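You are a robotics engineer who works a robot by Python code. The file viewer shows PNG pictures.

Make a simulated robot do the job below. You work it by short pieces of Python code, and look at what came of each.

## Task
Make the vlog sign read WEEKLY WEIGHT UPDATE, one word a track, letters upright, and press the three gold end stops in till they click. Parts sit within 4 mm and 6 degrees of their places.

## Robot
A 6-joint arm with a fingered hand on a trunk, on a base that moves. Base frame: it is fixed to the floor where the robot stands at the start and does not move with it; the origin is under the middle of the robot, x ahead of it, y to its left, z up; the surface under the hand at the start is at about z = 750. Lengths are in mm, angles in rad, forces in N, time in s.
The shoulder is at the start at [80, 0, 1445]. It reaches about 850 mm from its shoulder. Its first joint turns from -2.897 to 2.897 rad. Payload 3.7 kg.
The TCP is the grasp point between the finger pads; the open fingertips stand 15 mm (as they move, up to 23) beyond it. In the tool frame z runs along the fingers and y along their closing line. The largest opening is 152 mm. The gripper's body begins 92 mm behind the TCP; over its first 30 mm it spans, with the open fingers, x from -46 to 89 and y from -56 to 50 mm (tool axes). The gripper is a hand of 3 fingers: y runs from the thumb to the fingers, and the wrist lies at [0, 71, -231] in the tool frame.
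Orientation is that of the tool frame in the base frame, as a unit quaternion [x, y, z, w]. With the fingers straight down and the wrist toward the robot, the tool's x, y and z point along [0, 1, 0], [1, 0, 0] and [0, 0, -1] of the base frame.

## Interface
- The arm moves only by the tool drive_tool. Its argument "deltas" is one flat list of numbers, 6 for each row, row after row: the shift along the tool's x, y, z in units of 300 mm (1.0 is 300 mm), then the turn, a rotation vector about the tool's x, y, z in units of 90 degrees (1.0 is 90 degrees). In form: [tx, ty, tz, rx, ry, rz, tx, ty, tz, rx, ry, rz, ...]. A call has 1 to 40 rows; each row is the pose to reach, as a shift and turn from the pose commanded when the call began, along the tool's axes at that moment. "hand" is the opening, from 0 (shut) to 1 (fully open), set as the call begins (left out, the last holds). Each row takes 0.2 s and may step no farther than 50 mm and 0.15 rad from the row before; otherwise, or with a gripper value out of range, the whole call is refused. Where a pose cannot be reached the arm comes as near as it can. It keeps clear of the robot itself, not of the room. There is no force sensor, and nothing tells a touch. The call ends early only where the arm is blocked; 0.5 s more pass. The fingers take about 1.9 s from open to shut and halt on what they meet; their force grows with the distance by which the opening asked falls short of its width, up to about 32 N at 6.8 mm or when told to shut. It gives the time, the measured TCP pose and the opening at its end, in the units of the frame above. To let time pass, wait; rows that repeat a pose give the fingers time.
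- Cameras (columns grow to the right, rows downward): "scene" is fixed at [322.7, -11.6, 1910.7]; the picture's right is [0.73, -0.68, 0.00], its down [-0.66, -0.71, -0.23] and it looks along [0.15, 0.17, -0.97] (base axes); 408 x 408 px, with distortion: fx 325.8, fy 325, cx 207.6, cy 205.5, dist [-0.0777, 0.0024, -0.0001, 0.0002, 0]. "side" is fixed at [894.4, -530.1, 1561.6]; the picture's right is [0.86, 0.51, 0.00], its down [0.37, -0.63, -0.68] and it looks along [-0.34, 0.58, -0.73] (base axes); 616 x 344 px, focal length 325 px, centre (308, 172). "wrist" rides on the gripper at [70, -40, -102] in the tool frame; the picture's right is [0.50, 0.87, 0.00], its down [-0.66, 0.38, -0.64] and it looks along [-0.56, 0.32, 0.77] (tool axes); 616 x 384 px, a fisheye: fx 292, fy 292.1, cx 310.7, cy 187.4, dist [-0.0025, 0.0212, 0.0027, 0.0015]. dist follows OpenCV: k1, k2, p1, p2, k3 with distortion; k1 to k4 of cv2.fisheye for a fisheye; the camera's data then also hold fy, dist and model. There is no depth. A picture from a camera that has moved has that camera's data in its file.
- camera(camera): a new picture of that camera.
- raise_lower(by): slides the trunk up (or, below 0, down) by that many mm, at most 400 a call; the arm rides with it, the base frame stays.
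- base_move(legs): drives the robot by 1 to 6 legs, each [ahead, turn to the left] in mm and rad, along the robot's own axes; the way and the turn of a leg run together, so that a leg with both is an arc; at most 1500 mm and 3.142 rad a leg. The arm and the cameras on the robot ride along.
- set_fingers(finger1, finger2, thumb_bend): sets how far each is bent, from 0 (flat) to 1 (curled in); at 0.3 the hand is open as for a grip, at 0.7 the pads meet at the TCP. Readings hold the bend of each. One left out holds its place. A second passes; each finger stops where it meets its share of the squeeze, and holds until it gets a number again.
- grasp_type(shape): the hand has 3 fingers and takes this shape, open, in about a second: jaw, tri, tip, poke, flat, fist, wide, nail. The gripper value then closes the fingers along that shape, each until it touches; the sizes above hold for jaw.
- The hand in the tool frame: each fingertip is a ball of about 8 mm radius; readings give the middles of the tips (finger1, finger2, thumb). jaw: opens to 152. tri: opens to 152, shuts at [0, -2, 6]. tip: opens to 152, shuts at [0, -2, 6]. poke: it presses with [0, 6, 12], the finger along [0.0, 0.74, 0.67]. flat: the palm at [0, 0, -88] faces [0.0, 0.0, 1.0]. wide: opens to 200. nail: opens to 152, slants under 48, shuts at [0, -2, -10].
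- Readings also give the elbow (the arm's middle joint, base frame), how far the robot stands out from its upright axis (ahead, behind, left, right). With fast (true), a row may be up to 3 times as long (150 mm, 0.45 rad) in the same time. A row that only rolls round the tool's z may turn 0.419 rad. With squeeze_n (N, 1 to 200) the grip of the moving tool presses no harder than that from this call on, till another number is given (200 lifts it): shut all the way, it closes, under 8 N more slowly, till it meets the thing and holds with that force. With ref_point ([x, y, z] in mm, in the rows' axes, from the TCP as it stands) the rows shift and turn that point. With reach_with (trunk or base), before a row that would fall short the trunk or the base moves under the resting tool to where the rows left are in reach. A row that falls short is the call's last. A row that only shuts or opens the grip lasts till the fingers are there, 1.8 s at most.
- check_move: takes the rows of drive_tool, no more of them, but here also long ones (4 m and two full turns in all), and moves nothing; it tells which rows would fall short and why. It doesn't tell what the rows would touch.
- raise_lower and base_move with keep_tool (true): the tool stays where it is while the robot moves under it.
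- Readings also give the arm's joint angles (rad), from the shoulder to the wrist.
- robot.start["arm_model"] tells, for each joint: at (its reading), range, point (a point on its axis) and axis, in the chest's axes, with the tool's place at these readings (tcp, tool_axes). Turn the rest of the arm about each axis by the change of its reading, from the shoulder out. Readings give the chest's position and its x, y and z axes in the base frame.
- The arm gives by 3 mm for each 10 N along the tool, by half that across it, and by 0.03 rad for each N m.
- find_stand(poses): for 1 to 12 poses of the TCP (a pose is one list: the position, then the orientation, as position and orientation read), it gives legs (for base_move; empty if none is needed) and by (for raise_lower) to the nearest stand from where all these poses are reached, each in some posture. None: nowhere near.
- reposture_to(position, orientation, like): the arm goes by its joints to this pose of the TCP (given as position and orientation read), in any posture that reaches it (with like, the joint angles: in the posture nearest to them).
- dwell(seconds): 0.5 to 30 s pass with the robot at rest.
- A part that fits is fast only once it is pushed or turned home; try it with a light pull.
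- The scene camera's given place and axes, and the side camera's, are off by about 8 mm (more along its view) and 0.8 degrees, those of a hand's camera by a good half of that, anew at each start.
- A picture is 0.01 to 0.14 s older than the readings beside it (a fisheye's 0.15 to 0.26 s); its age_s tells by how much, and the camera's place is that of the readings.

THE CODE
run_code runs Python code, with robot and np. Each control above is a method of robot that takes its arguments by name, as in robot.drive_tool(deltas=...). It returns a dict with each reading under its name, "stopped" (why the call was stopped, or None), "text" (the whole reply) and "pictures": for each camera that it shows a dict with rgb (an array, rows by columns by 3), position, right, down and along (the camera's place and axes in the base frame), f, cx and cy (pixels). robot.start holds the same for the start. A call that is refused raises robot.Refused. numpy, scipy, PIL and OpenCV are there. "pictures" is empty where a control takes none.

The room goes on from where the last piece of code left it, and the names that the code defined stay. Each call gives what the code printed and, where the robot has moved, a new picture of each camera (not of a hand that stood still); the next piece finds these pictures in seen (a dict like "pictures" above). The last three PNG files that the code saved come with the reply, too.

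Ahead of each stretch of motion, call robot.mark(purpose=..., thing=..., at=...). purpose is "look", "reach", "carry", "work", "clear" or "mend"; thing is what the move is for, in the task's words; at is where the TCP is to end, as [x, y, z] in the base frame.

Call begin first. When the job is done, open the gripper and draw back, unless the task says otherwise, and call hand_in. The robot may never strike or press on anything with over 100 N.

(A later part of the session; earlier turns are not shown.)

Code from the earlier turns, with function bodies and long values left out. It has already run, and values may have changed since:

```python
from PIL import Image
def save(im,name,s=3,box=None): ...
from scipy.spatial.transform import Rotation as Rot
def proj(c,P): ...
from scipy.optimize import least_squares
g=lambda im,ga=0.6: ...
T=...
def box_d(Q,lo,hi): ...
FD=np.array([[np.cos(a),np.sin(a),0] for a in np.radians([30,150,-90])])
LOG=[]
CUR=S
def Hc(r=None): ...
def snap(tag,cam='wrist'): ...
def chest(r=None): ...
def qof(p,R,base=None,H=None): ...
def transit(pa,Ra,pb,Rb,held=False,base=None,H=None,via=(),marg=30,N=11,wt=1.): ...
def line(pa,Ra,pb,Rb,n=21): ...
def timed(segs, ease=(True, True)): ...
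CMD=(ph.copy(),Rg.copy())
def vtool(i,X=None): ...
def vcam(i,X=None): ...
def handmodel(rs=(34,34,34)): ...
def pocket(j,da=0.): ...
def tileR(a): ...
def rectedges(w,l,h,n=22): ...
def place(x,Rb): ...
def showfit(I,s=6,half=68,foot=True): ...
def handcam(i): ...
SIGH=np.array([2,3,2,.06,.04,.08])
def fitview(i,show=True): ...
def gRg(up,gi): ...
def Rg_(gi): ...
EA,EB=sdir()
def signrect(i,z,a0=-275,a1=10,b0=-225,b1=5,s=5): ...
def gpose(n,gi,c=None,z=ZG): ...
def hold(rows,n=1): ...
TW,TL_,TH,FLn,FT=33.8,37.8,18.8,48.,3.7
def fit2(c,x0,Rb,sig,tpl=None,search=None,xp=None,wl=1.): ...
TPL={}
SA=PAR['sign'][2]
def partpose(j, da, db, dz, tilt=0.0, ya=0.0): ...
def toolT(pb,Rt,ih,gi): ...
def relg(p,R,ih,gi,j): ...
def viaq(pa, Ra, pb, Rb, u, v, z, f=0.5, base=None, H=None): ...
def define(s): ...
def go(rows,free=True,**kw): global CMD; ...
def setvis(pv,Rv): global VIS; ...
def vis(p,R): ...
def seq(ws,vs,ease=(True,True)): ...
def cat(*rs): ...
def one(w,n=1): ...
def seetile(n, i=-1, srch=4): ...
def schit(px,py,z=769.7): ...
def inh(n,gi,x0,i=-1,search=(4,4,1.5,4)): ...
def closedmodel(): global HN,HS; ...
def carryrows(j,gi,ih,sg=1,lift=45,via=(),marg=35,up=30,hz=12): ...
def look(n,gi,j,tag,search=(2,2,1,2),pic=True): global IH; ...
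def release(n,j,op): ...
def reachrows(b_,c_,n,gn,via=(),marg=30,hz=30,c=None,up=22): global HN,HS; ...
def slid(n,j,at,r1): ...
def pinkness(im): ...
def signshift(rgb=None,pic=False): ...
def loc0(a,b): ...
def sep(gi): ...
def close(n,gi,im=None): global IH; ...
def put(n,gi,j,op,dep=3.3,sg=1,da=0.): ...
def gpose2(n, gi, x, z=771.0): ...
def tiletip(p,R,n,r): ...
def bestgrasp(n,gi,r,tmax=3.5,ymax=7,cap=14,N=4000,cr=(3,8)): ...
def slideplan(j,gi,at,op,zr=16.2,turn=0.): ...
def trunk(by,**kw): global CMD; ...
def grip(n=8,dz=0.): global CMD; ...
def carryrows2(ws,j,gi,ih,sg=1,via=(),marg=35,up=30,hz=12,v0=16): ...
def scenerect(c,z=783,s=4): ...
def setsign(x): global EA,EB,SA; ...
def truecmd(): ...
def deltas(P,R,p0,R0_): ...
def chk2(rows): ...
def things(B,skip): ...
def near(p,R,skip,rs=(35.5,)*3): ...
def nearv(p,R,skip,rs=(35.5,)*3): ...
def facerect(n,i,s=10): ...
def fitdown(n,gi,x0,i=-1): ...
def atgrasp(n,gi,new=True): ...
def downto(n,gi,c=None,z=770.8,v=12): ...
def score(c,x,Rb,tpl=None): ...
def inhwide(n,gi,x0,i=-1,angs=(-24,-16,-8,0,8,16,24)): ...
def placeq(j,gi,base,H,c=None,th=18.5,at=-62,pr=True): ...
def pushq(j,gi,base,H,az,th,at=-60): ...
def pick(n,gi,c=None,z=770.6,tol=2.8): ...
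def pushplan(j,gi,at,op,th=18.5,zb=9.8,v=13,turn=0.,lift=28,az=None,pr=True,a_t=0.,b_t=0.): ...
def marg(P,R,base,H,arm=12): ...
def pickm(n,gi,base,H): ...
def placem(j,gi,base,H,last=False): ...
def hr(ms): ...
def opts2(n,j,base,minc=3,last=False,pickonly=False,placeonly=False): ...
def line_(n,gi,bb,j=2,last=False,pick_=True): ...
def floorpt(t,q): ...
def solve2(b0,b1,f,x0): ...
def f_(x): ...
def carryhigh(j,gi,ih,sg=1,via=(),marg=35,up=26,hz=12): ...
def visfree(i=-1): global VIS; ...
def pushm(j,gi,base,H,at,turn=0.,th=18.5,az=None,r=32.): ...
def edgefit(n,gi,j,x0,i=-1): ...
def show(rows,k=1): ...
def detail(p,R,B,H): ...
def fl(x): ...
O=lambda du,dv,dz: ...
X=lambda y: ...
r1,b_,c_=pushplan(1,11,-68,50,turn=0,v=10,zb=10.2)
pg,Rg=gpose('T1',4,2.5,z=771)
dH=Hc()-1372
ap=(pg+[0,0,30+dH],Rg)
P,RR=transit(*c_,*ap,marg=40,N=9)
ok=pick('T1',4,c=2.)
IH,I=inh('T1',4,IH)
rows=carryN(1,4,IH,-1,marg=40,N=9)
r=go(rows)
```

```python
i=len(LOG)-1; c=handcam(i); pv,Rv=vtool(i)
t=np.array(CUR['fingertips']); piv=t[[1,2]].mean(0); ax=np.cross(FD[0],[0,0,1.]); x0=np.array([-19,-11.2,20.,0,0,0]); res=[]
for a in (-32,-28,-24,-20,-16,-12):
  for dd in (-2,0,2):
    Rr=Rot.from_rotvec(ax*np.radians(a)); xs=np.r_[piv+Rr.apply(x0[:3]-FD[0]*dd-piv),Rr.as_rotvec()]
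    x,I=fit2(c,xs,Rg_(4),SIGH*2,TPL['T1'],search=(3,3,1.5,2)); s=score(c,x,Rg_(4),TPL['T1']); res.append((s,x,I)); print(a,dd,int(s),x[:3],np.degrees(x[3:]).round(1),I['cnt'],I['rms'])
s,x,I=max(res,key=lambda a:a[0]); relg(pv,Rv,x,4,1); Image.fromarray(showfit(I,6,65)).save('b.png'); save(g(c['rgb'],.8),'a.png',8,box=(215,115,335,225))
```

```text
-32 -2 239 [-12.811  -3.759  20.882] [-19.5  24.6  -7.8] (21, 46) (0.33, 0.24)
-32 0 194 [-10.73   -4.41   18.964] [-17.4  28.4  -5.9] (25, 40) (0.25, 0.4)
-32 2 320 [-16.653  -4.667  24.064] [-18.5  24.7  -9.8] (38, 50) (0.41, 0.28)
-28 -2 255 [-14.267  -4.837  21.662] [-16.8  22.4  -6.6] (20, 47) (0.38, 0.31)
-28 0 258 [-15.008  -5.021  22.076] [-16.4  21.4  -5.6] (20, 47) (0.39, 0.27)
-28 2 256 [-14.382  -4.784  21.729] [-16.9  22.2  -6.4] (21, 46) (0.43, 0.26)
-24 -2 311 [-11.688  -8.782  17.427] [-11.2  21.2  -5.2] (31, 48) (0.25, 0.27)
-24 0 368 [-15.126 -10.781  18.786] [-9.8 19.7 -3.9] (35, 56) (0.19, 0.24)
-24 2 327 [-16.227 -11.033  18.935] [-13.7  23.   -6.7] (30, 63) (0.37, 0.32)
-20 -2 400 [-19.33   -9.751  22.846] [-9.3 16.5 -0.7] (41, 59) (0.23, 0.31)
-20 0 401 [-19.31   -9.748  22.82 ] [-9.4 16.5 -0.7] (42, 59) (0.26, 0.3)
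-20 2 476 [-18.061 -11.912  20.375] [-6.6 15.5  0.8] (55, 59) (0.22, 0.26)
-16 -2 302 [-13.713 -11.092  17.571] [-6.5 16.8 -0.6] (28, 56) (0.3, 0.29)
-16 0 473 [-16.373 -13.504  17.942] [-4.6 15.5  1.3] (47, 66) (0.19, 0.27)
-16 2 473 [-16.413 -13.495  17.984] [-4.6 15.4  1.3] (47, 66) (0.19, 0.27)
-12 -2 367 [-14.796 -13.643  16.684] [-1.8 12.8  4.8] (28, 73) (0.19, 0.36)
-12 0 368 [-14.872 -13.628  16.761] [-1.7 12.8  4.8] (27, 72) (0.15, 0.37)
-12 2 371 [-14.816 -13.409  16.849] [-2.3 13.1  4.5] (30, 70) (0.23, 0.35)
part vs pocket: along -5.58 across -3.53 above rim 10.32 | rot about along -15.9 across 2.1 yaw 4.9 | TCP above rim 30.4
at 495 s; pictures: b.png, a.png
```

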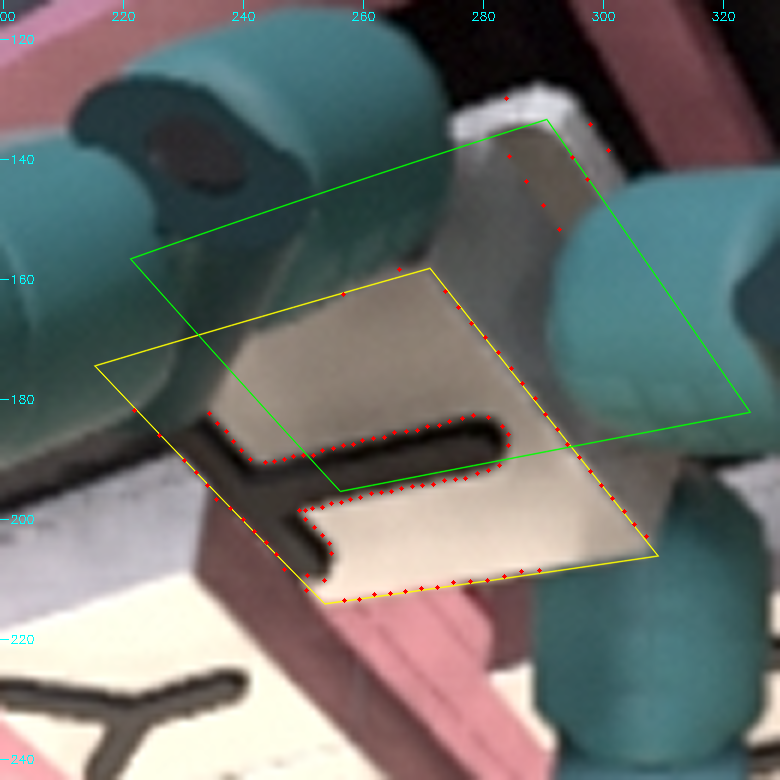

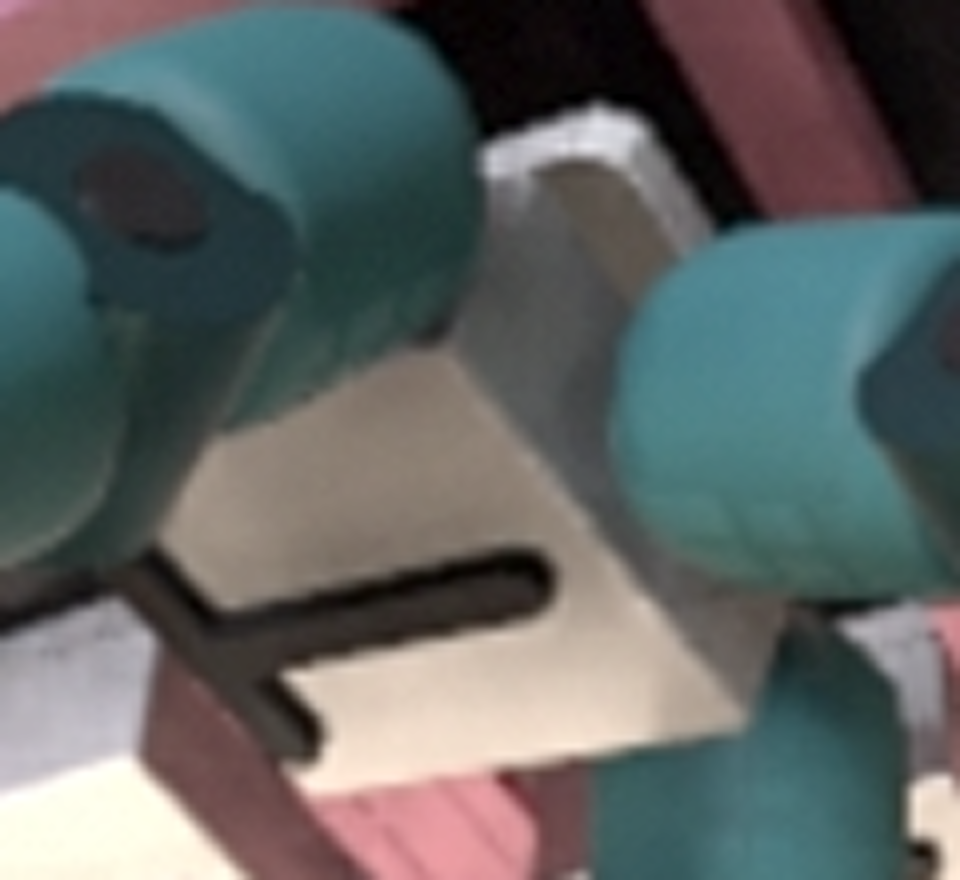

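```python
define('''
def manfit(c,x0,Rb,lines,org,s,sig=(5,5,5,.3,.3,.2)):
    def f(x):
        Rm,t=place(x,Rb); out=[]
        for a,b,pts in lines:
            L=proj(c,np.linspace(a,b,9)@Rm.T+t)
            for q in pts:
                q=np.array(org)+(np.array(q)+.5)/s-.5; k=min(max(np.linalg.norm(L-q,axis=1).argmin(),1),7); d=L[k+1]-L[k-1]; d/=np.linalg.norm(d); out.append((q-L[k])@[d[1],-d[0]])
        return np.r_[np.array(out)/.4,(x-x0)/np.array(sig)]
    o=least_squares(f,x0); print(o.x[:3],np.degrees(o.x[3:]).round(1),'res',(o.fun[:-6]*.4).round(1),'sd',np.sqrt(np.diag(np.linalg.inv(o.jac.T@o.jac)))*[1,1,1,57,57,57]); return o.x
''')
w_,l_,f_,h_=TW/2,TL_/2,FLn/2,TH
LN=[((w_,-l_,h_),(-w_,-l_,h_),[(470,372),(600,538),(715,685)]),((-w_,-l_,h_),(-w_,l_,h_),[(340,792),(500,765),(700,729)]),((w_,-l_,h_),(w_,l_,h_),[(425,348),(360,370)]),
((w_,-f_,0),(w_,f_,0),[(495,141),(580,107)]),((w_,-f_,0),(-w_,-f_,0),[(662,146),(712,214)]),((w_,-f_,FT),(-w_,-f_,FT),[(632,196),(675,255)]),((w_,-l_,FT),(-w_,-l_,FT),[(550,195),(625,295)]),((-w_,-l_,h_),(-w_,-l_,0),[(757,692),(783,622)]),((-w_,l_,h_),(w_,l_,h_),[(292,785)])]
IH=manfit(c,x,Rg_(4),LN,(215,115),8); relg(pv,Rv,IH,4,1)
I=dict(q=[],c=c,Rb=Rg_(4),C=rectedges(TW,TL_,TH)[2],x=IH); Image.fromarray(showfit(I,6,65)).save('b.png')
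Rm,t_=place(IH,Rg_(4)); print('tips in tile frame',((np.array(CUR['fingertips'])-t_)@Rm).round(1).tolist())
for dz,tl in ((4,-12),(0,-12),(-2,-7),(-3,0)):
    p,R=toolT(*partpose(1,0,0,dz,tl),IH,4); print(dz,tl,round(marg(p,R,chest(),Hc())[0],2),((p+np.array(CUR['fingertips'])@R.T-pocket(1))@tileR(SA)).round(1).tolist(), 'opened',((p+(FD*31.5+[0,0,6])@R.T-pocket(1))@tileR(SA)).round(1).tolist())
```

```text
[-16.788 -13.356  18.847] [-5.4 15.5  1.2] res [ 0.2 -0.1 -0.4  0.6  0.1 -0.7  0.   0.4  0.3 -0.4  1.1  1.5 -0.9 -0.7 -0.2 -0.   0.6 -0.1 -0.1] sd [0.393 0.275 0.495 0.498 0.341 0.35 ]
part vs pocket: along -3.54 across -3.75 above rim 11.67 | rot about along -15.3 across 1.1 yaw 4.5 | TCP above rim 30.4
tips in tile frame [[-1.9, -25.7, 9.5], [-25.7, -12.3, 11.1], [21.2, -10.4, 10.4]]
4 -12 0.24 [[-1.9, -23.1, 18.7], [-25.7, -9.7, 17.4], [21.2, -8.0, 16.4]] opened [[-1.8, -53.5, 13.2], [-29.6, -6.9, 18.1], [24.8, -6.0, 15.1]]
0 -12 0.26 [[-1.9, -23.1, 14.7], [-25.7, -9.7, 13.4], [21.2, -8.0, 12.4]] opened [[-1.8, -53.5, 9.2], [-29.6, -6.9, 14.1], [24.8, -6.0, 11.1]]
-2 -7 0.25 [[-1.9, -24.3, 10.6], [-25.7, -10.8, 10.5], [21.2, -9.0, 9.6]] opened [[-1.8, -54.1, 2.5], [-29.6, -8.1, 11.4], [24.8, -6.9, 8.5]]
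-3 0 0.23 [[-1.9, -25.7, 6.5], [-25.7, -12.3, 8.1], [21.2, -10.4, 7.4]] opened [[-1.8, -54.3, -5.2], [-29.6, -9.6, 9.3], [24.8, -8.2, 6.6]]
at 495 s; pictures: b.png
```

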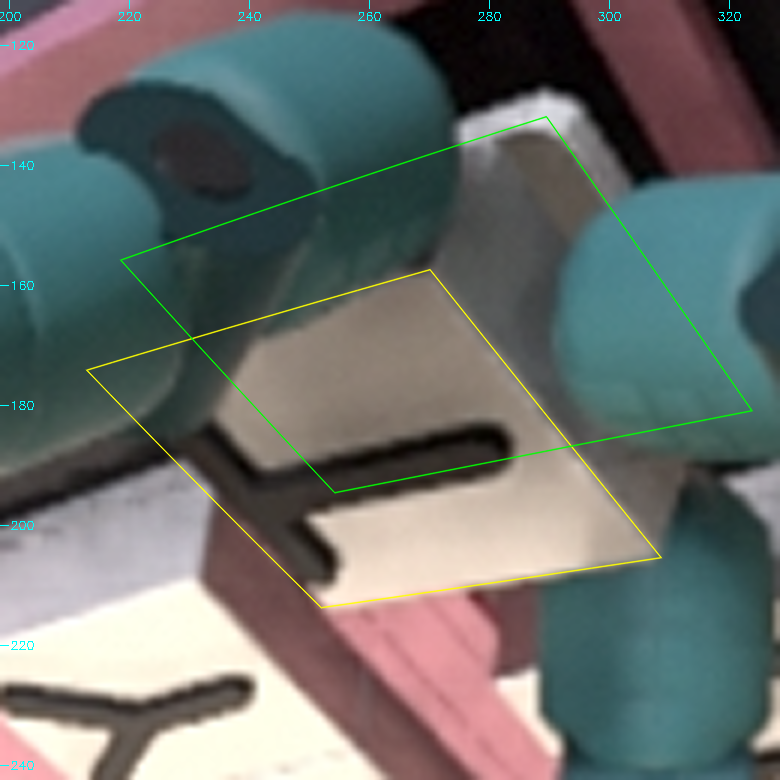

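```python
define('''
def manfit2(c,x0,Rb,lines,org,s,extra):
    def f(x):
        Rm,t=place(x,Rb); out=[]
        for a,b,pts in lines:
            L=proj(c,np.linspace(a,b,9)@Rm.T+t)
            for q in pts:
                q=np.array(org)+(np.array(q)+.5)/s-.5; k=min(max(np.linalg.norm(L-q,axis=1).argmin(),1),7); d=L[k+1]-L[k-1]; d/=np.linalg.norm(d); out.append((q-L[k])@[d[1],-d[0]])
        return np.r_[np.array(out)/.6,extra(x,Rm,t)]
    o=least_squares(f,x0); print(o.x[:3],np.degrees(o.x[3:]).round(1),'res',(o.fun*.6).round(1),'sd',np.sqrt(np.diag(np.linalg.inv(o.jac.T@o.jac)))*[1,1,1,57,57,57]); return o.x
''')
tips=np.array(CUR['fingertips'])
def extra(x,Rm,t):
    Q=(tips-t)@Rm; return np.array([(Q[1,0]+Q[2,0])/2/.35,(x[3:]@FD[0])/.02,(Q[0,1]+26)/1.])
IH=manfit2(c,IH,Rg_(4),LN,(215,115),8,extra); relg(pv,Rv,IH,4,1)
I=dict(q=[],c=c,Rb=Rg_(4),C=rectedges(TW,TL_,TH)[2],x=IH); Image.fromarray(showfit(I,6,65)).save('b.png')
Rm,t_=place(IH,Rg_(4)); print('tips in tile frame',((tips-t_)@Rm).round(1).tolist())
for dz,tl in ((0,-14),(-1.5,-12),(-2.5,-9),(-2.5,-7),(-3,0)):
    p,R=toolT(*partpose(1,0,0,dz,tl),IH,4); S=tileR(SA); print(dz,tl,round(marg(p,R,chest(),Hc())[0],2),((p+tips@R.T-pocket(1))@S).round(1).tolist(), 'odd opening',[((p+R@(FD[0]*r_+[0,0,z_])-pocket(1))@S).round(1).tolist()[1:] for r_,z_ in((6,5.5),(12,6.5),(20,6.5),(31.5,6))])
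```

```text
[-18.493 -12.186  21.011] [-6.8 14.7  0.7] res [-0.3 -0.4 -0.4  0.3  0.1 -0.5  0.4  0.7 -0.7 -1.3  1.4  1.7 -0.7 -0.5 -0.3  0.   0.5 -0.   0.6 -1.3  0.8 -0.6] sd [0.354 0.287 0.439 0.65  0.484 0.518]
part vs pocket: along -5.66 across -3.01 above rim 9.69 | rot about along -15.4 across 2.6 yaw 5.0 | TCP above rim 30.4
tips in tile frame [[-0.5, -27.1, 11.3], [-24.2, -13.4, 12.3], [22.7, -12.0, 12.7]]
0 -14 0.25 [[-0.5, -23.5, 17.5], [-24.2, -10.0, 15.1], [22.7, -8.6, 15.3]] odd opening [[-28.7, 14.5], [-34.6, 13.2], [-42.6, 12.9], [-54.1, 13.0]]
-1.5 -12 0.25 [[-0.5, -24.1, 15.1], [-24.2, -10.6, 13.3], [22.7, -9.1, 13.5]] odd opening [[-29.2, 12.0], [-35.1, 10.5], [-43.1, 10.0], [-54.6, 9.6]]
-2.5 -9 0.24 [[-0.5, -25.0, 12.8], [-24.2, -11.3, 11.7], [22.7, -9.9, 12.0]] odd opening [[-29.8, 9.4], [-35.7, 7.7], [-43.6, 6.7], [-55.1, 5.7]]
-2.5 -7 0.24 [[-0.5, -25.5, 12.0], [-24.2, -11.8, 11.3], [22.7, -10.4, 11.6]] odd opening [[-30.2, 8.4], [-36.0, 6.4], [-43.9, 5.2], [-55.3, 3.8]]
-3 0 0.22 [[-0.5, -27.1, 8.3], [-24.2, -13.4, 9.3], [22.7, -12.0, 9.7]] odd opening [[-31.3, 4.1], [-36.8, 1.5], [-44.5, -0.8], [-55.7, -3.5]]
at 495 s; pictures: b.png
```

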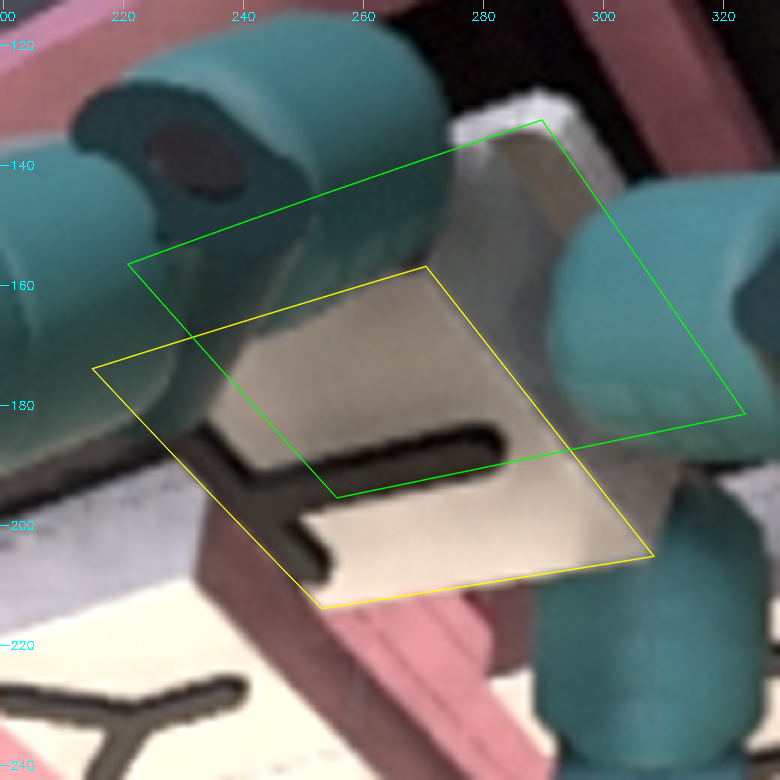

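```python
IH=IH*.7+np.r_[-16.788,-13.356,18.847,np.radians([-5.4,15.5,1.2])]*.3; setvis(pv,Rv); relg(pv,Rv,IH,4,1)
def W(db,low,tl): return toolT(*partpose(1,0,db,low+24*np.sin(np.radians(-tl)),tl),IH,4)
K=[W(-2.2,3.,-15),W(-2.2,0,-15),W(-2.2,-2.5,-15),W(-2.,-4.5,-14.5),W(0,-4.8,-14),W(1.9,-5,-13),W(1.8,-5.7,-11),W(1.3,-6.3,-9)]
V=[vis(*k) for k in K]; rows=cat(seq([CMD,V[0]],[6]),*[one(v) for v in V[1:-1]],one(V[-1],2)); assert chk2(rows)
r=go(rows,free=False); print(r['fingertips'])
c=snap('T1in'); i=len(LOG)-1; pv,Rv=fitview(i); relg(pv,Rv,IH,4,1); c=handcam(i)
I=dict(q=[],c=c,Rb=Rg_(4),C=rectedges(TW,TL_,TH)[2],x=IH); im=showfit(I,6,75); Image.fromarray(im).save('b.png')
```

```text
part vs pocket: along -5.02 across -3.23 above rim 10.28 | rot about along -15.4 across 2.2 yaw 4.8 | TCP above rim 30.4
11 rows: every row is in reach
t 497.9 stop None p [709.3 550.1 788. ] yaw 312.32 tilt 7.41 grip 29.7 H 1465.1 q [-1.499  0.176  0.     1.054  0.517 -1.761  0.958]
  off the aim [0.9 1.1 1. ] now off command [0.9 1.1 1. ] [ 0.1  -0.18 -0.11]
[[-0.6, 0.2, 2.6], [-22.5, 13.1, 5.4], [-0.3, -26.1, 4.2]]
view 154 239 pts rms 0.21 corr [ 0.486 -0.431 -0.783  0.001  0.     0.   ] sd [0.058 0.096 0.117]
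part vs pocket: along 3.10 across 1.56 above rim -2.24 | rot about along -9.0 across 0.2 yaw 0.0 | TCP above rim 15.3
at 498 s; pictures: scene, wrist, side, b.png
```

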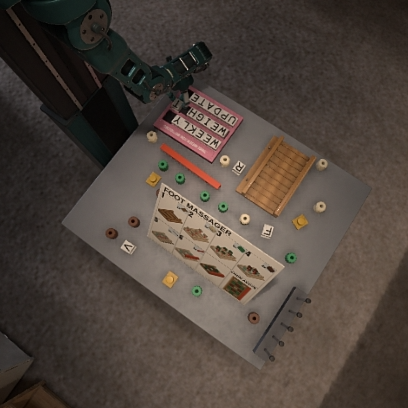

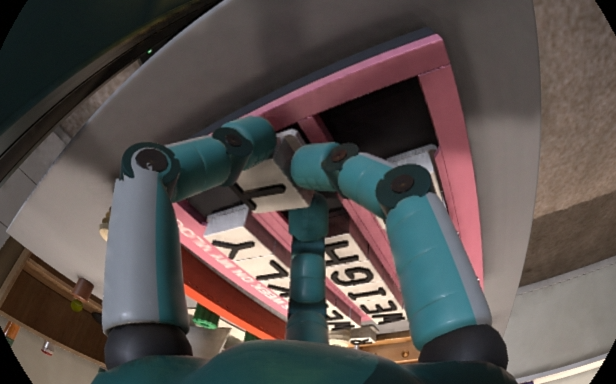

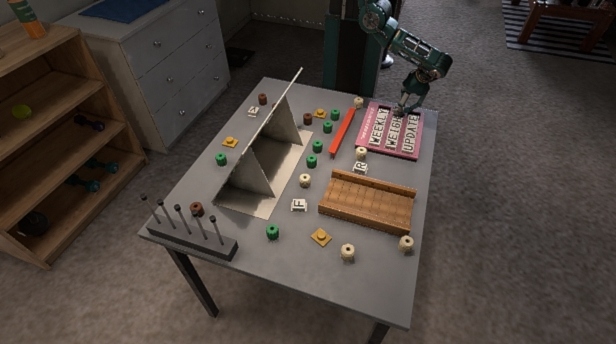

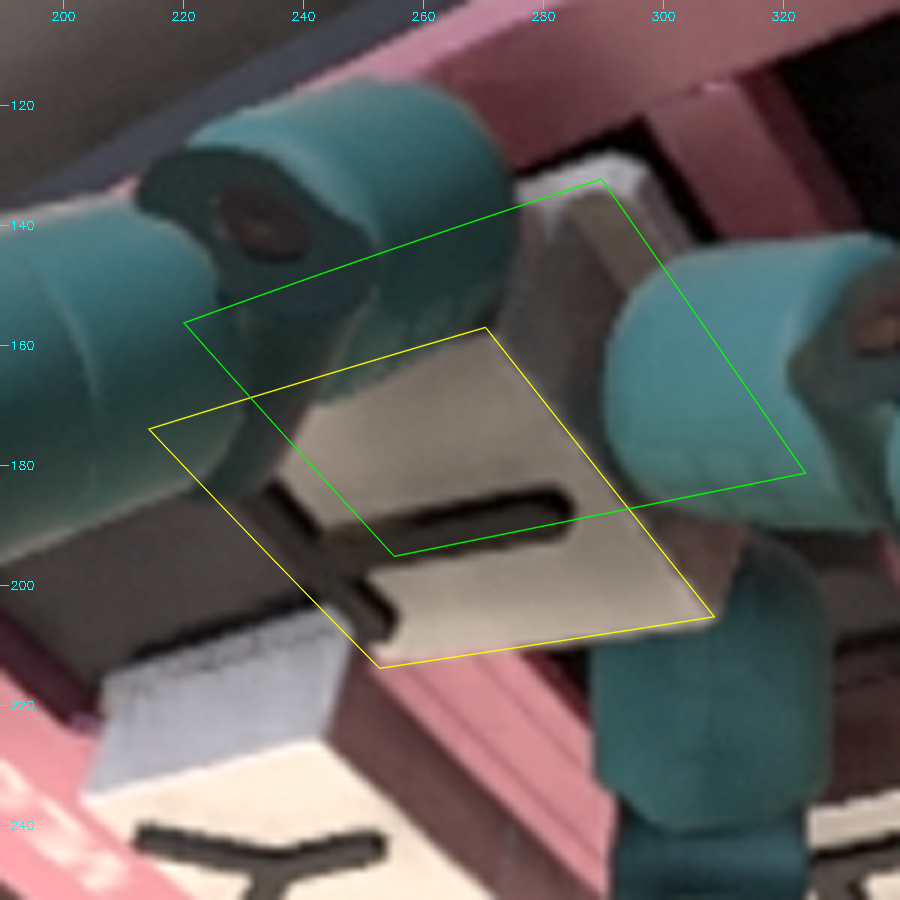

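```python
r=go(one((CMD[0]-EA*2.4,CMD[1]),2),free=False)
robot.mark(purpose='work',thing='letter T',at=[float(x) for x in CMD[0]-EA*42])
x=release('T1',1,47)
```

```text
t 498.8 stop None p [708.2 548.7 787.9] yaw 312.32 tilt 7.40 grip 29.6 H 1464.9 q [-1.494  0.175  0.     1.058  0.517 -1.765  0.953]
  off the aim [-0.7  2.1  0.9] now off command [-0.7  2.1  0.9] [ 0.2  -0.14 -0.12]
t 500.3 stop None p [708.1 546.9 787.4] yaw 312.32 tilt 7.41 grip 48.7 H 1464.9 q [-1.494  0.173  0.     1.058  0.513 -1.765  0.953]
  off the aim [-0.8  0.3  0.4] now off command [-0.8  0.3  0.4] [ 0.1  -0.18 -0.11]
[[26.3, 16.3, 6.2], [-27.5, 16.5, 5.9], [0.2, -32.6, 6.5]]
view 155 235 pts rms 0.25 corr [ 0.319 -0.174 -0.886  0.001  0.     0.001] sd [0.049 0.088 0.104]
T1 in track: along 2.4 across 0.0 z -6.1 rot [-0.2 -1.6 -0.9] (85, 86) (0.21, 0.32)
at 500 s; pictures: scene, wrist, side, b.png
```

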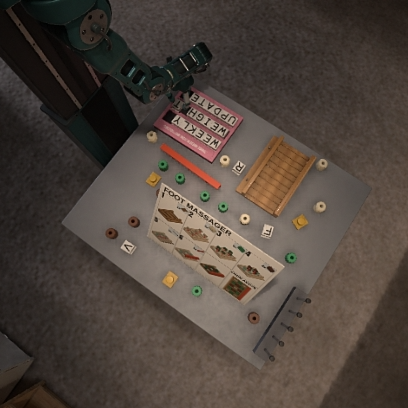

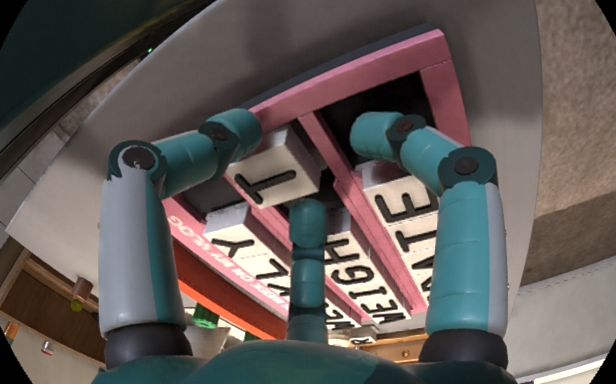

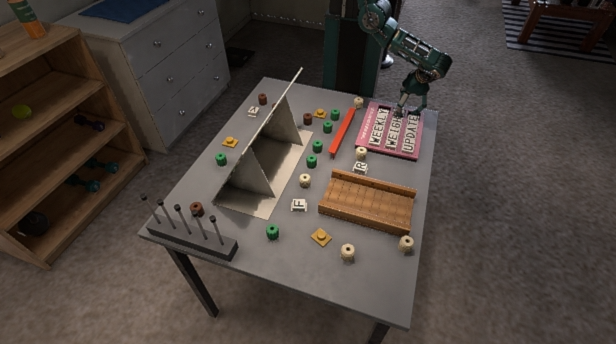

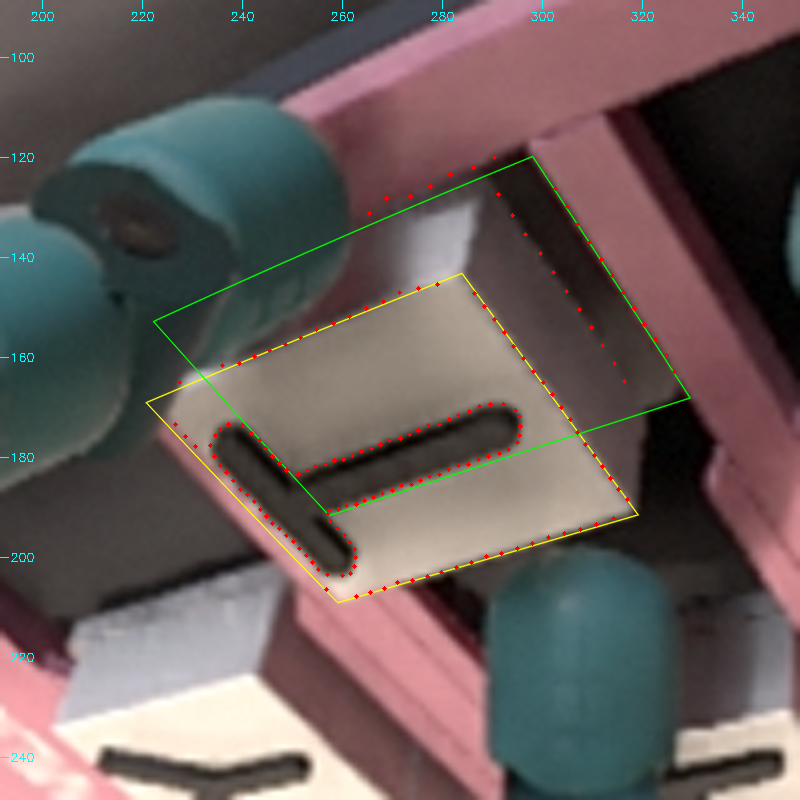

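```python
r1,b_,c_=pushplan(1,4,-41.2,48,turn=0,v=9,zb=10.2); assert chk2(r1)
ok=slid('T1',1,-40,r1); print(ok); x=signshift()
Image.fromarray(signrect(len(LOG)-1,783.3,a0=-160,a1=10,b0=-215,b1=-20,s=4)).save('a.png')
```

```text
now [[0, -52, 5], [-28, -5, 12], [27, -4, 10]]
    [[0, -51, 13], [-28, -3, 18], [27, -3, 11]]
    [[1, -49, 20], [-27, -1, 22], [27, -1, 11]]
    [[1, -47, 26], [-26, 1, 26], [27, 0, 10]]
    [[-5, -47, 25], [-32, 1, 25], [21, 0, 10]]
    [[-42, -47, 25], [-70, 1, 25], [-17, 0, 10]]
10 rows: every row is in reach
t 502.5 stop None p [710.6 506.  797.1] yaw 311.69 tilt 18.24 grip 48.6 H 1465.9 q [-1.527 -0.091  0.     1.478  0.312 -1.604  0.972]
  off the aim [ 0.3  1.4 -0.8] now off command [ 0.3  1.4 -0.8] [ 0.05  0.21 -0.24]
[[26.3, 16.3, 6.2], [-27.5, 16.5, 5.9], [0.2, -32.6, 6.5]]
view 156 271 pts rms 0.29 corr [ 0.593 -0.451 -0.279  0.002 -0.003 -0.   ] sd [0.046 0.057 0.07 ]
T1 in track: along -40.1 across -1.6 z -5.3 rot [-3.6  2.2  0.5] (76, 84) (0.2, 0.2)
True
sign shift since start: along -4.7 across 2.6 turn 0.70 deg
at 502 s; pictures: scene, wrist, side, c.png, a.png
```

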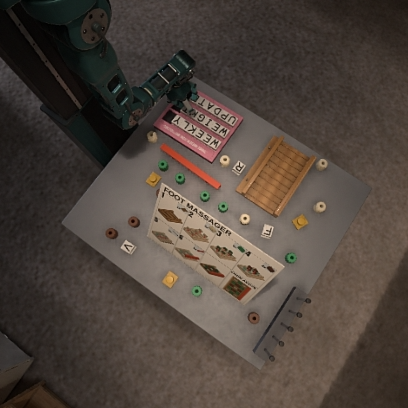

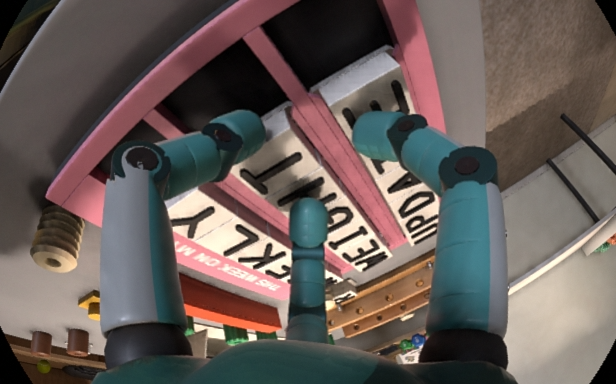

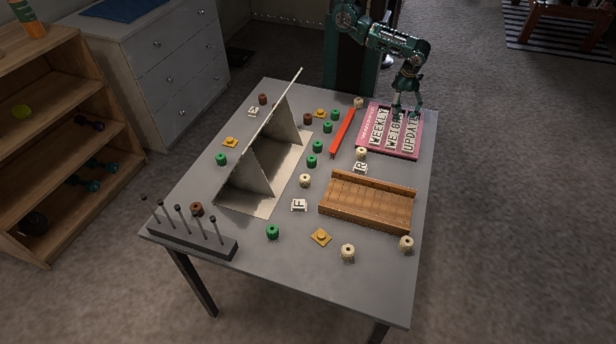

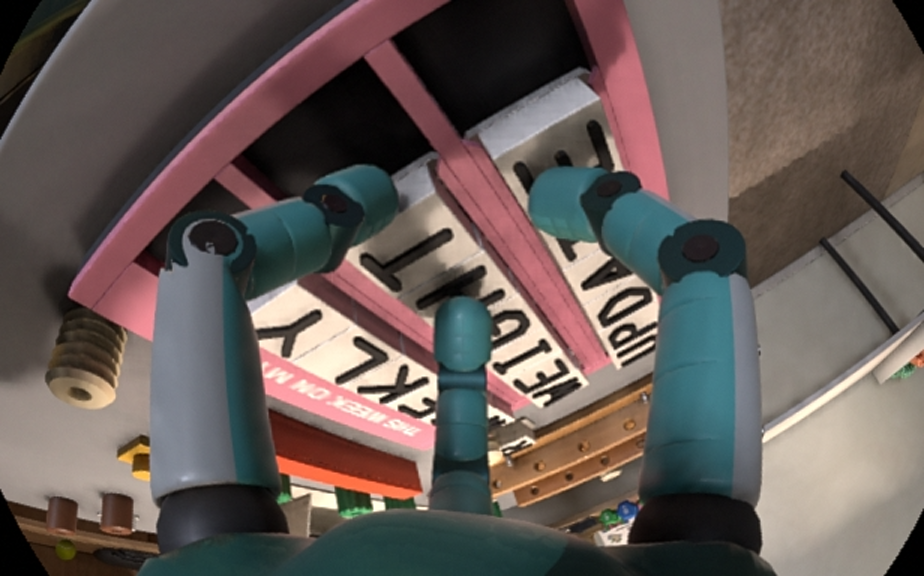

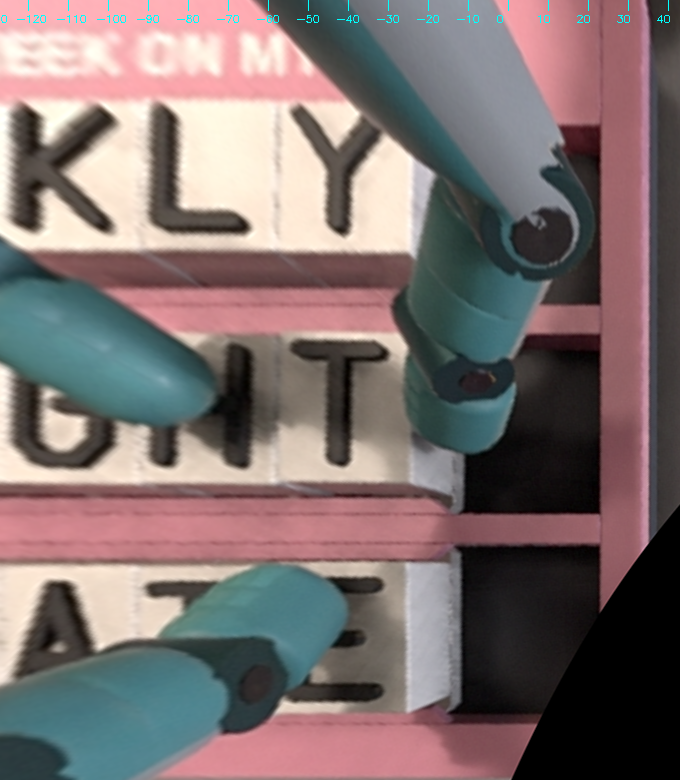

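```python
define('''
def stop_edges(camt,dims=None):
    w,l,t,h,rk=dims if dims is not None else SD; w/=2; l/=2; E=[]
    for sx in(-1,1):
        v=camt[0]*sx>w+10; E.append(seg((sx*w,-l+2,t),(sx*w,l-2,t),18)+(.7 if v else 1,))
        if v: E.append(seg((sx*w,-l+2,0),(sx*w,l-2,0),18)+(1,))
    for sy in(-1,1):
        v=camt[1]*sy>l+10; E.append(seg((-w+2,sy*l,t),(w-2,sy*l,t),16)+(.7 if v else 1,))
        if v: E.append(seg((-w+2,sy*l,0),(w-2,sy*l,0),16)+(1,))
    P=np.vstack([e[0] for e in E]); D=np.vstack([e[1] for e in E]); W=np.concatenate([np.full(len(e[0]),e[2]*1.) for e in E])
    # hidden by the knob
    occ=np.zeros(len(P),bool)
    for z in np.linspace(t,h,8): Q=P+(camt-P)*((z-P[:,2])/(camt[2]-P[:,2]))[:,None]; occ|=np.hypot(Q[:,0],Q[:,1])<rk+1.5
    P,D,W=P[~occ],D[~occ],W[~occ]; a=np.arange(36)*np.pi/18; N=np.c_[np.cos(a),np.sin(a),0*a]
    P=np.vstack([P,N*rk+[0,0,h]]); D=np.vstack([D,np.c_[-N[:,1],N[:,0],0*a]]); W=np.r_[W,np.full(36,.8)]
    return P,D,W
def stopfit(c,x0,Rb,sig,search=None,xp=None,dims=None,mask=None):
    raw=sampler(c); x=np.array(x0,float); xp=x.copy() if xp is None else np.array(xp,float); sig=np.array(sig,float)
    if search:
        im=c['rgb'].astype(np.float32); gx=np.stack([gaussian_filter(im[...,k],.9,order=(0,1)) for k in range(3)],-1); gy=np.stack([gaussian_filter(im[...,k],.9,order=(1,0)) for k in range(3)],-1)
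        bad=cv2.dilate(teal(im).astype(np.uint8),np.ones((3,3),np.uint8))>0; best=(-1,)
        dd=np.array([[a,b,z] for a in np.arange(-search[0],search[0]+.01,.5) for b in np.arange(-search[1],search[1]+.01,.5) for z in np.unique([-search[2],0,search[2]])])
        for ya in np.radians(np.arange(-search[3],search[3]+.1,1.5)):
            xx=x.copy(); xx[3:]=(Rot.from_rotvec([0,0,ya])*Rot.from_rotvec(x[3:])).as_rotvec(); Rm,t=place(xx,Rb); P,D,W=stop_edges(Rm.T@(c['position']-t),dims)
            q0=proj(c,P@Rm.T+t); tq=proj(c,(P+D*.5)@Rm.T+t)-q0; tq/=np.linalg.norm(tq,axis=1)[:,None]; nq=np.c_[tq[:,1],-tq[:,0]]
            q=proj(c,(P@Rm.T+t)[None]+dd[:,None]); ix=np.clip(np.round(q[...,0]).astype(int),0,615); iy=np.clip(np.round(q[...,1]).astype(int),0,383)
            gn=np.linalg.norm(gx[iy,ix]*nq[None,:,0,None]+gy[iy,ix]*nq[None,:,1,None],axis=2); gt=np.linalg.norm(gx[iy,ix]*tq[None,:,0,None]+gy[iy,ix]*tq[None,:,1,None],axis=2)
            s=np.sqrt(np.clip(gn-gt,0,25)); s[bad[iy,ix]]=1.5; s=s.mean(1); k=s.argmax()
            if s[k]>best[0]: xx[:3]+=dd[k]; best=(s[k],xx)
        x=best[1]
    for rad in(2.5,2,1.5,1.25):
        Rm,t=place(x,Rb); P,D,W=stop_edges(Rm.T@(c['position']-t),dims)
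        if mask is not None: m=mask(P); P,D,W=P[m],D[m],W[m]
        q,nq,ok,gm=eobs(c,raw,P,D,Rm,t,rad); W=W*np.clip(gm/10,.4,1)
        def f(y):
            Rm,t=place(y,Rb); return np.r_[((proj(c,P[ok]@Rm.T+t)-q[ok])*nq[ok]).sum(1)*W[ok]/.4,(y-xp)/sig]
        def rho(z):
            out=np.array([np.log1p(z),1/(1+z),-1/(1+z)**2]); out[:,-6:]=[z[-6:],np.ones(6),np.zeros(6)]; return out
        o=least_squares(f,x,loss=rho,x_scale=sig); x=o.x
    e=o.fun[:-6]*.4/W[ok]; kn=P[ok][:,2]>15
    return x,dict(q=q[ok],n=nq[ok],P=P[ok],cnt=(int((~kn).sum()),int(kn.sum())),rms=round(float(np.median(np.abs(e))),2),c=c,Rb=Rb,x=x,dims=dims)
def showstop(I,s=6,half=70):
    c=I['c']; Rm,t=place(I['x'],I['Rb']); w,l,tt,h,rk=I['dims'] if I.get('dims') is not None else SD
    cen=proj(c,np.array([0,0,8.])@Rm.T+t).astype(int); x0=int(np.clip(cen[0]-half,0,616-2*half)); y0=int(np.clip(cen[1]-half,0,384-2*half)); box=np.array([x0,y0,x0+2*half,y0+2*half])
    im=zoom(c,box,s,None,step=20); drawpoly(im,c,rectedges(w,l,tt)[2]@Rm.T+t,box,s,(255,0,255)); drawpoly(im,c,rectedges(w,l,0)[2]@Rm.T+t,box,s,(0,255,0))
    a=np.arange(36)*np.pi/18; drawpoly(im,c,np.c_[rk*np.cos(a),rk*np.sin(a),0*a+h]@Rm.T+t,box,s,(0,0,255))
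    for x,y in I['q']: cv2.circle(im,(int((x-box[0]+.5)*s),int((y-box[1]+.5)*s)),2,(255,0,0),-1)
    return im
def seestop(n,i=-1,srch=5,setT=True):
    if i<0: i+=len(LOG)
    PAR.pop('v%d'%i,None); t=T[n]; x0=np.r_[t[:2],PAR['zt'][0],0,0,0]
    x,I=stopfit(vcam(i),x0,tileR(np.radians(t[2])),[5,5,1.2,.004,.004,.1],search=(srch,srch,0,6)); a=t[2]+np.degrees(x[5])
    print(n,'at',x[:3],'up %.1f'%a,'moved',x[:2]-t[:2],I['cnt'],I['rms'])
    if setT: pv,Rv=vtool(i); setvis(pv,Rv); T[n]=np.r_[x[:2],a]
    return x,I
''')
SD=(38.8,47.5,6.2,20.2,12.)
tag={c.get('tag'):k for k,c in enumerate(LOG)}
x1,I1=seestop('S1',tag['atL'],setT=False); x2,I2=seestop('S2',tag['Yhov'],setT=False); x3,I3=seestop('S2',tag['Yup'],setT=False)
Image.fromarray(np.hstack([showstop(I,6,45) for I in (I1,I2,I3)])).save('b.png')
```

```text
S1 at [412.481 390.142 755.608] up 10.9 moved [-4.679  0.928] (86, 36) 0.29
numpy/_core/fromnumeric.py:3860: RuntimeWarning: Mean of empty slice.
  return _methods._mean(a, axis=axis, dtype=dtype,
S2 at [216.     78.5   751.003] up 7.0 moved [-0. -0.] (0, 0) nan
S2 at [214.19   76.916 753.129] up 11.6 moved [-1.81  -1.584] (63, 21) 0.15
at 502 s; pictures: b.png
```

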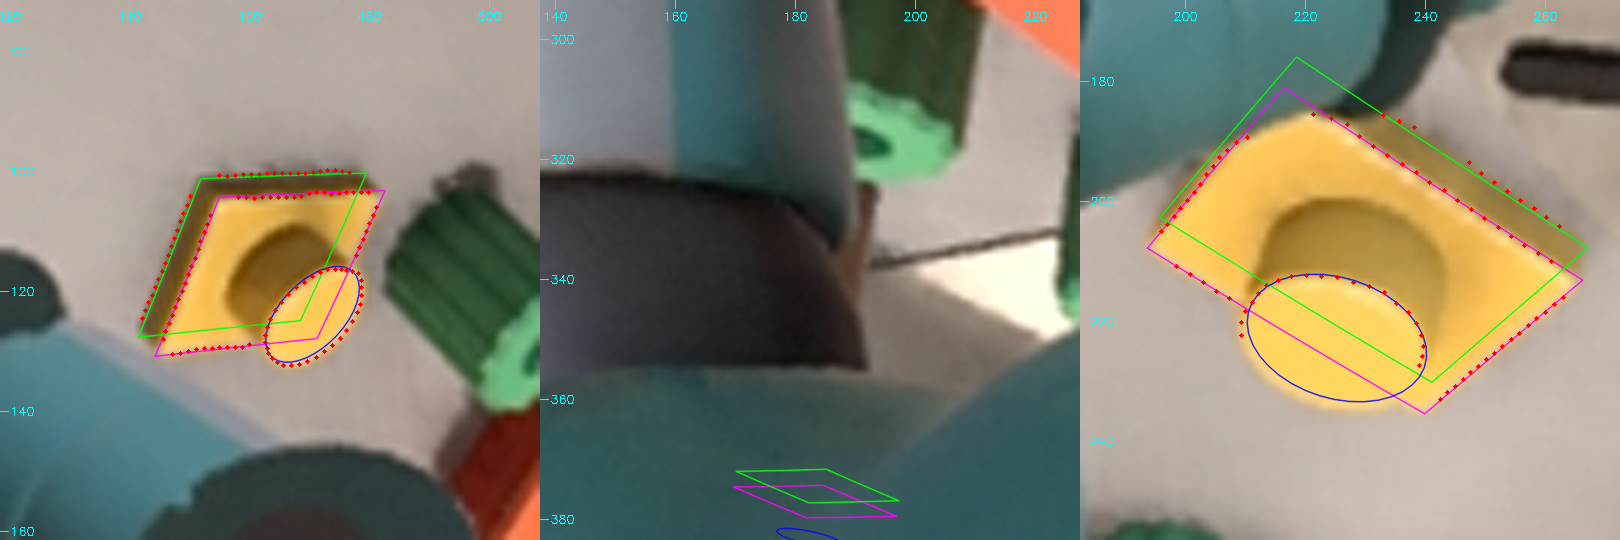

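```python
ids=lambda t:[k for k,c in enumerate(LOG) if c.get('tag')==t]
views=[('S1',ids('atL')[0]),('S2',ids('Yhov')[0]),('S2',ids('Ydown')[0]),('S2',ids('Yup')[0]),('S2',ids('Gup')[0])]
print([(k,c['tag']) for k,c in enumerate(LOG) if k>118])
dims=np.array([38.8,47.5,6.2,20.2,12.8])
for it in range(3):
    obs=[]
    for n,i in views:
        t=T[n]; Rb=tileR(np.radians(t[2])); x,I=stopfit(vcam(i),np.r_[t[:2],751,0,0,0],Rb,[5,5,.7,.004,.004,.1],search=(4,4,0,6),dims=dims); obs.append((x,I))
    def pts(P,d):
        kn=P[:,2]>15; Q=P*[d[0]/dims[0],d[1]/dims[1],d[2]/dims[2]]; Q[kn]=P[kn]*[d[4]/dims[4],d[4]/dims[4],d[3]/dims[3]]; return Q
    def f(y):
        d=y[:5]; out=[]
        for k,(x,I) in enumerate(obs):
            z=y[5+4*k:9+4*k]; Rm,t=place(np.r_[z[:3],0,0,z[3]],I['Rb']); out+=[((proj(I['c'],pts(I['P'],d)@Rm.T+t)-I['q'])*I['n']).sum(1)/.4,[(z[2]-751)/.4]]
        return np.concatenate(out)
    o=least_squares(f,np.r_[dims,np.concatenate([x[[0,1,2,5]] for x,I in obs])],loss='soft_l1'); print(o.x[:5],o.x[5:].reshape(-1,4).round(2).tolist()); dims=o.x[:5].copy()
Image.fromarray(np.hstack([showstop(I,4,45) for x,I in obs])).save('b.png')
```

```text
[(119, 'now'), (120, 'now'), (121, 'atL'), (122, 'Yhov'), (123, 'Ydown'), (124, 'Ygrip'), (125, 'Yup'), (126, 'Yhov'), (127, 'Yin'), (128, 'Yrel'), (129, 'Yslid'), (130, 'Yslid2'), (131, 'Yend'), (132, 'Ghigh'), (133, 'Ghov'), (134, 'Gside'), (135, 'Gdown'), (136, 'Ggrip'), (137, 'Gup'), (138, 'Ghov'), (139, 'Gin'), (140, 'Grel'), (141, 'Gslid'), (142, 'Hhov'), (143, 'Hdown'), (144, 'Hgrip'), (145, 'Hhov'), (146, 'Hin'), (147, 'Hrel'), (148, 'Hslid'), (149, 'T1hov'), (150, 'T1down'), (151, 'T1grip'), (152, 'T1up'), (153, 'T1hov'), (154, 'T1in'), (155, 'T1rel'), (156, 'T1slid')]
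[38.86  47.468  7.292 22.193 12.636] [[417.03, 388.06, 751.24, -0.02], [213.45, 77.14, 750.28, 0.07], [213.92, 77.12, 751.06, 0.08], [214.64, 76.34, 751.47, 0.07], [215.32, 75.97, 750.84, 0.08]]
[38.85  47.419  7.447 22.344 12.552] [[416.95, 388.08, 751.2, -0.02], [213.26, 77.32, 750.35, 0.08], [213.78, 77.35, 751.09, 0.07], [214.45, 76.53, 751.6, 0.07], [215.26, 75.92, 750.83, 0.08]]
[38.856 47.413  7.455 22.347 12.545] [[416.94, 388.08, 751.2, -0.02], [213.26, 77.3, 750.33, 0.08], [213.78, 77.34, 751.07, 0.07], [214.42, 76.59, 751.64, 0.07], [215.26, 75.92, 750.83, 0.08]]
at 502 s; pictures: b.png
```

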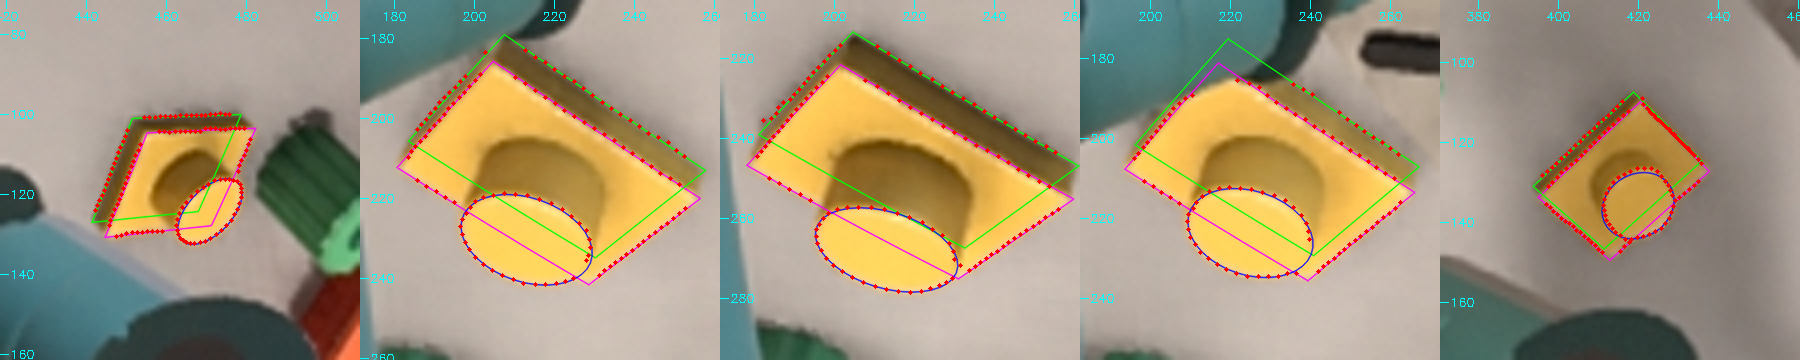

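```python
SD=(38.9,47.5,7.45,22.35,12.55); T['S1']=np.array([417.,388.5,11.]); T['S2']=np.array([214.2,76.8,11.3]); ZS=774.3
spose=lambda n,fl=0,z=ZS:(np.r_[T[n][:2],z],gRg(T[n][2]+fl,3))
HS,HN=handmodel((27,27,27)); BL=chest()
pg,Rg=spose('S1')
for dz in (0,15,30,45,60): print(dz,near(pg+[0,0,dz],Rg,'S1',(27,)*3),detail(pg+[0,0,dz],Rg,BL,Hc()))
for j in range(3):
    ih=np.array([0,0,23.3,0,0,0]); p,R=toolT(*partpose(j,0,0,-7.6),ih,3); print(j,detail(p,R,BL,Hc()),(qof(p+[0,0,1],R)-qof(p,R)).round(4),detail(p-[0,0,15],R,BL,Hc()),detail(p+[0,0,45],R,BL,Hc()))
Hs,Hn=handmodel((20.5,)*3); Q=((Hs[:,:3]@R.T+p)-pocket(2))@tileR(SA); d=box_d(Q,(-200,-19,-8),(-22.8,19,13))-Hs[:,3]; print('gap to last letter',d.min(),Hn[d.argmin()])
Hs,Hn=handmodel((26,)*3); Q=((Hs[:,:3]@R.T+p)-pocket(2))@tileR(SA); d=box_d(Q,(-200,-19,-8),(-22.8,19,13))-Hs[:,3]; print('opened',d.min(),Hn[d.argmin()])
```

```text
0 roll:8(f1_-16) (0.57, 1.65, 139, 12, 8, 'f1_-16', 1.29)
15 roll:11(f1_-5) (0.55, 1.73, 138, 12, 10, 'f1_-5', 1.33)
30 roll:16(f1_5) (0.52, 1.8, 139, 12, 16, 'f1_5', 1.36)
45  (0.5, 1.87, 141, 12, 25, 'f1_5', 1.4)
60  (0.48, 1.94, 145, 12, 37, 'f1_5', 1.43)
0 (0.49, 1.53, 161, 6, 51, 'f1_-30', 1.18) [ 0.    -0.001  0.     0.005 -0.    -0.003  0.002] (0.54, 1.45, 161, 6, 45, 'f1_-44', 1.15) (0.36, 1.75, 163, 6, 68, 'f1_5', 1.29)
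1 (0.52, 1.39, 171, 5, 99, 'f1_-44', 1.24) [ 0.    -0.001  0.     0.005 -0.    -0.003  0.003] (0.57, 1.3, 172, 5, 95, 'f1_-44', 1.2) (0.38, 1.61, 168, 5, 120, 'f1_-5', 1.35)
2 (0.56, 1.19, 194, 5, 153, 'f1_-44', 1.25) [ 0.    -0.002  0.     0.006 -0.    -0.004  0.003] (0.61, 1.09, 199, 5, 150, 'f1_-44', 1.21) (0.41, 1.43, 186, 5, 170, 'f1_-44', 1.38)
gap to last letter 2.345339329629038 f0_-5
opened 1.2809501368873857 f1_5
at 502 s; pictures: none, as the robot has not moved
```

```python
HS,HN=handmodel((30,30,30))
hv=(pg+[0,0,35],Rg); ap=(pg+[0,0,62],Rg)
P,RR=transit(*c_,*ap,marg=35,N=11,via=[viaq(*c_,*ap,480,690,860,.5)])
rows=hold(timed([(*line(*b_,*c_),20),(P,RR,42),(*line(*ap,*hv),14)])); pathclr(rows,False); show(rows,2); chk2(rows)
```

```text
transit: clearance [20. 39. 49. 59. 73. 88. 55. 29. 34. 35. 38.] min 20 max tilt 25 z [826. 849. 872. 915. 873. 836.] q6 1.01>1.44 lim 0.05
   ok lim 0.06 card 30 (row 20, fl0.3); roll 17 (row 32, f1_5); floor 6 (row 0, f2_5)
[[640, 751, 812, 80, -1, 18, 36, 99], [635, 743, 831, 79, -10, 17, 30, 105], [622, 721, 841, 74, -21, 12, 30, 114], [608, 699, 847, 65, -30, 9, 32, 121], [592, 677, 852, 53, -35, 6, 34, 129], [575, 656, 859, 39, -35, 4, 36, 136], [554, 635, 869, 26, -30, 4, 36, 144], [528, 616, 884, 16, -17, 8, 31, 151], [498, 601, 901, 14, 1, 13, 23, 159], [464, 599, 916, 15, 21, 19, 13, 165], [432, 615, 917, 11, 52, 24, 6, 163], [412, 639, 892, 12, 96, 23, 9, 150], [402, 660, 865, 23, 139, 17, 23, 139], [384, 673, 848, 35, 168, 10, 42, 137], [353, 683, 839, 53, 182, 3, 48, 140], [330, 690, 834, 65, 184, 0, 48, 143], [330, 690, 809, 66, 174, 0, 52, 138]]
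34 rows: every row is in reach
at 502 s; pictures: scene, wrist, side
```

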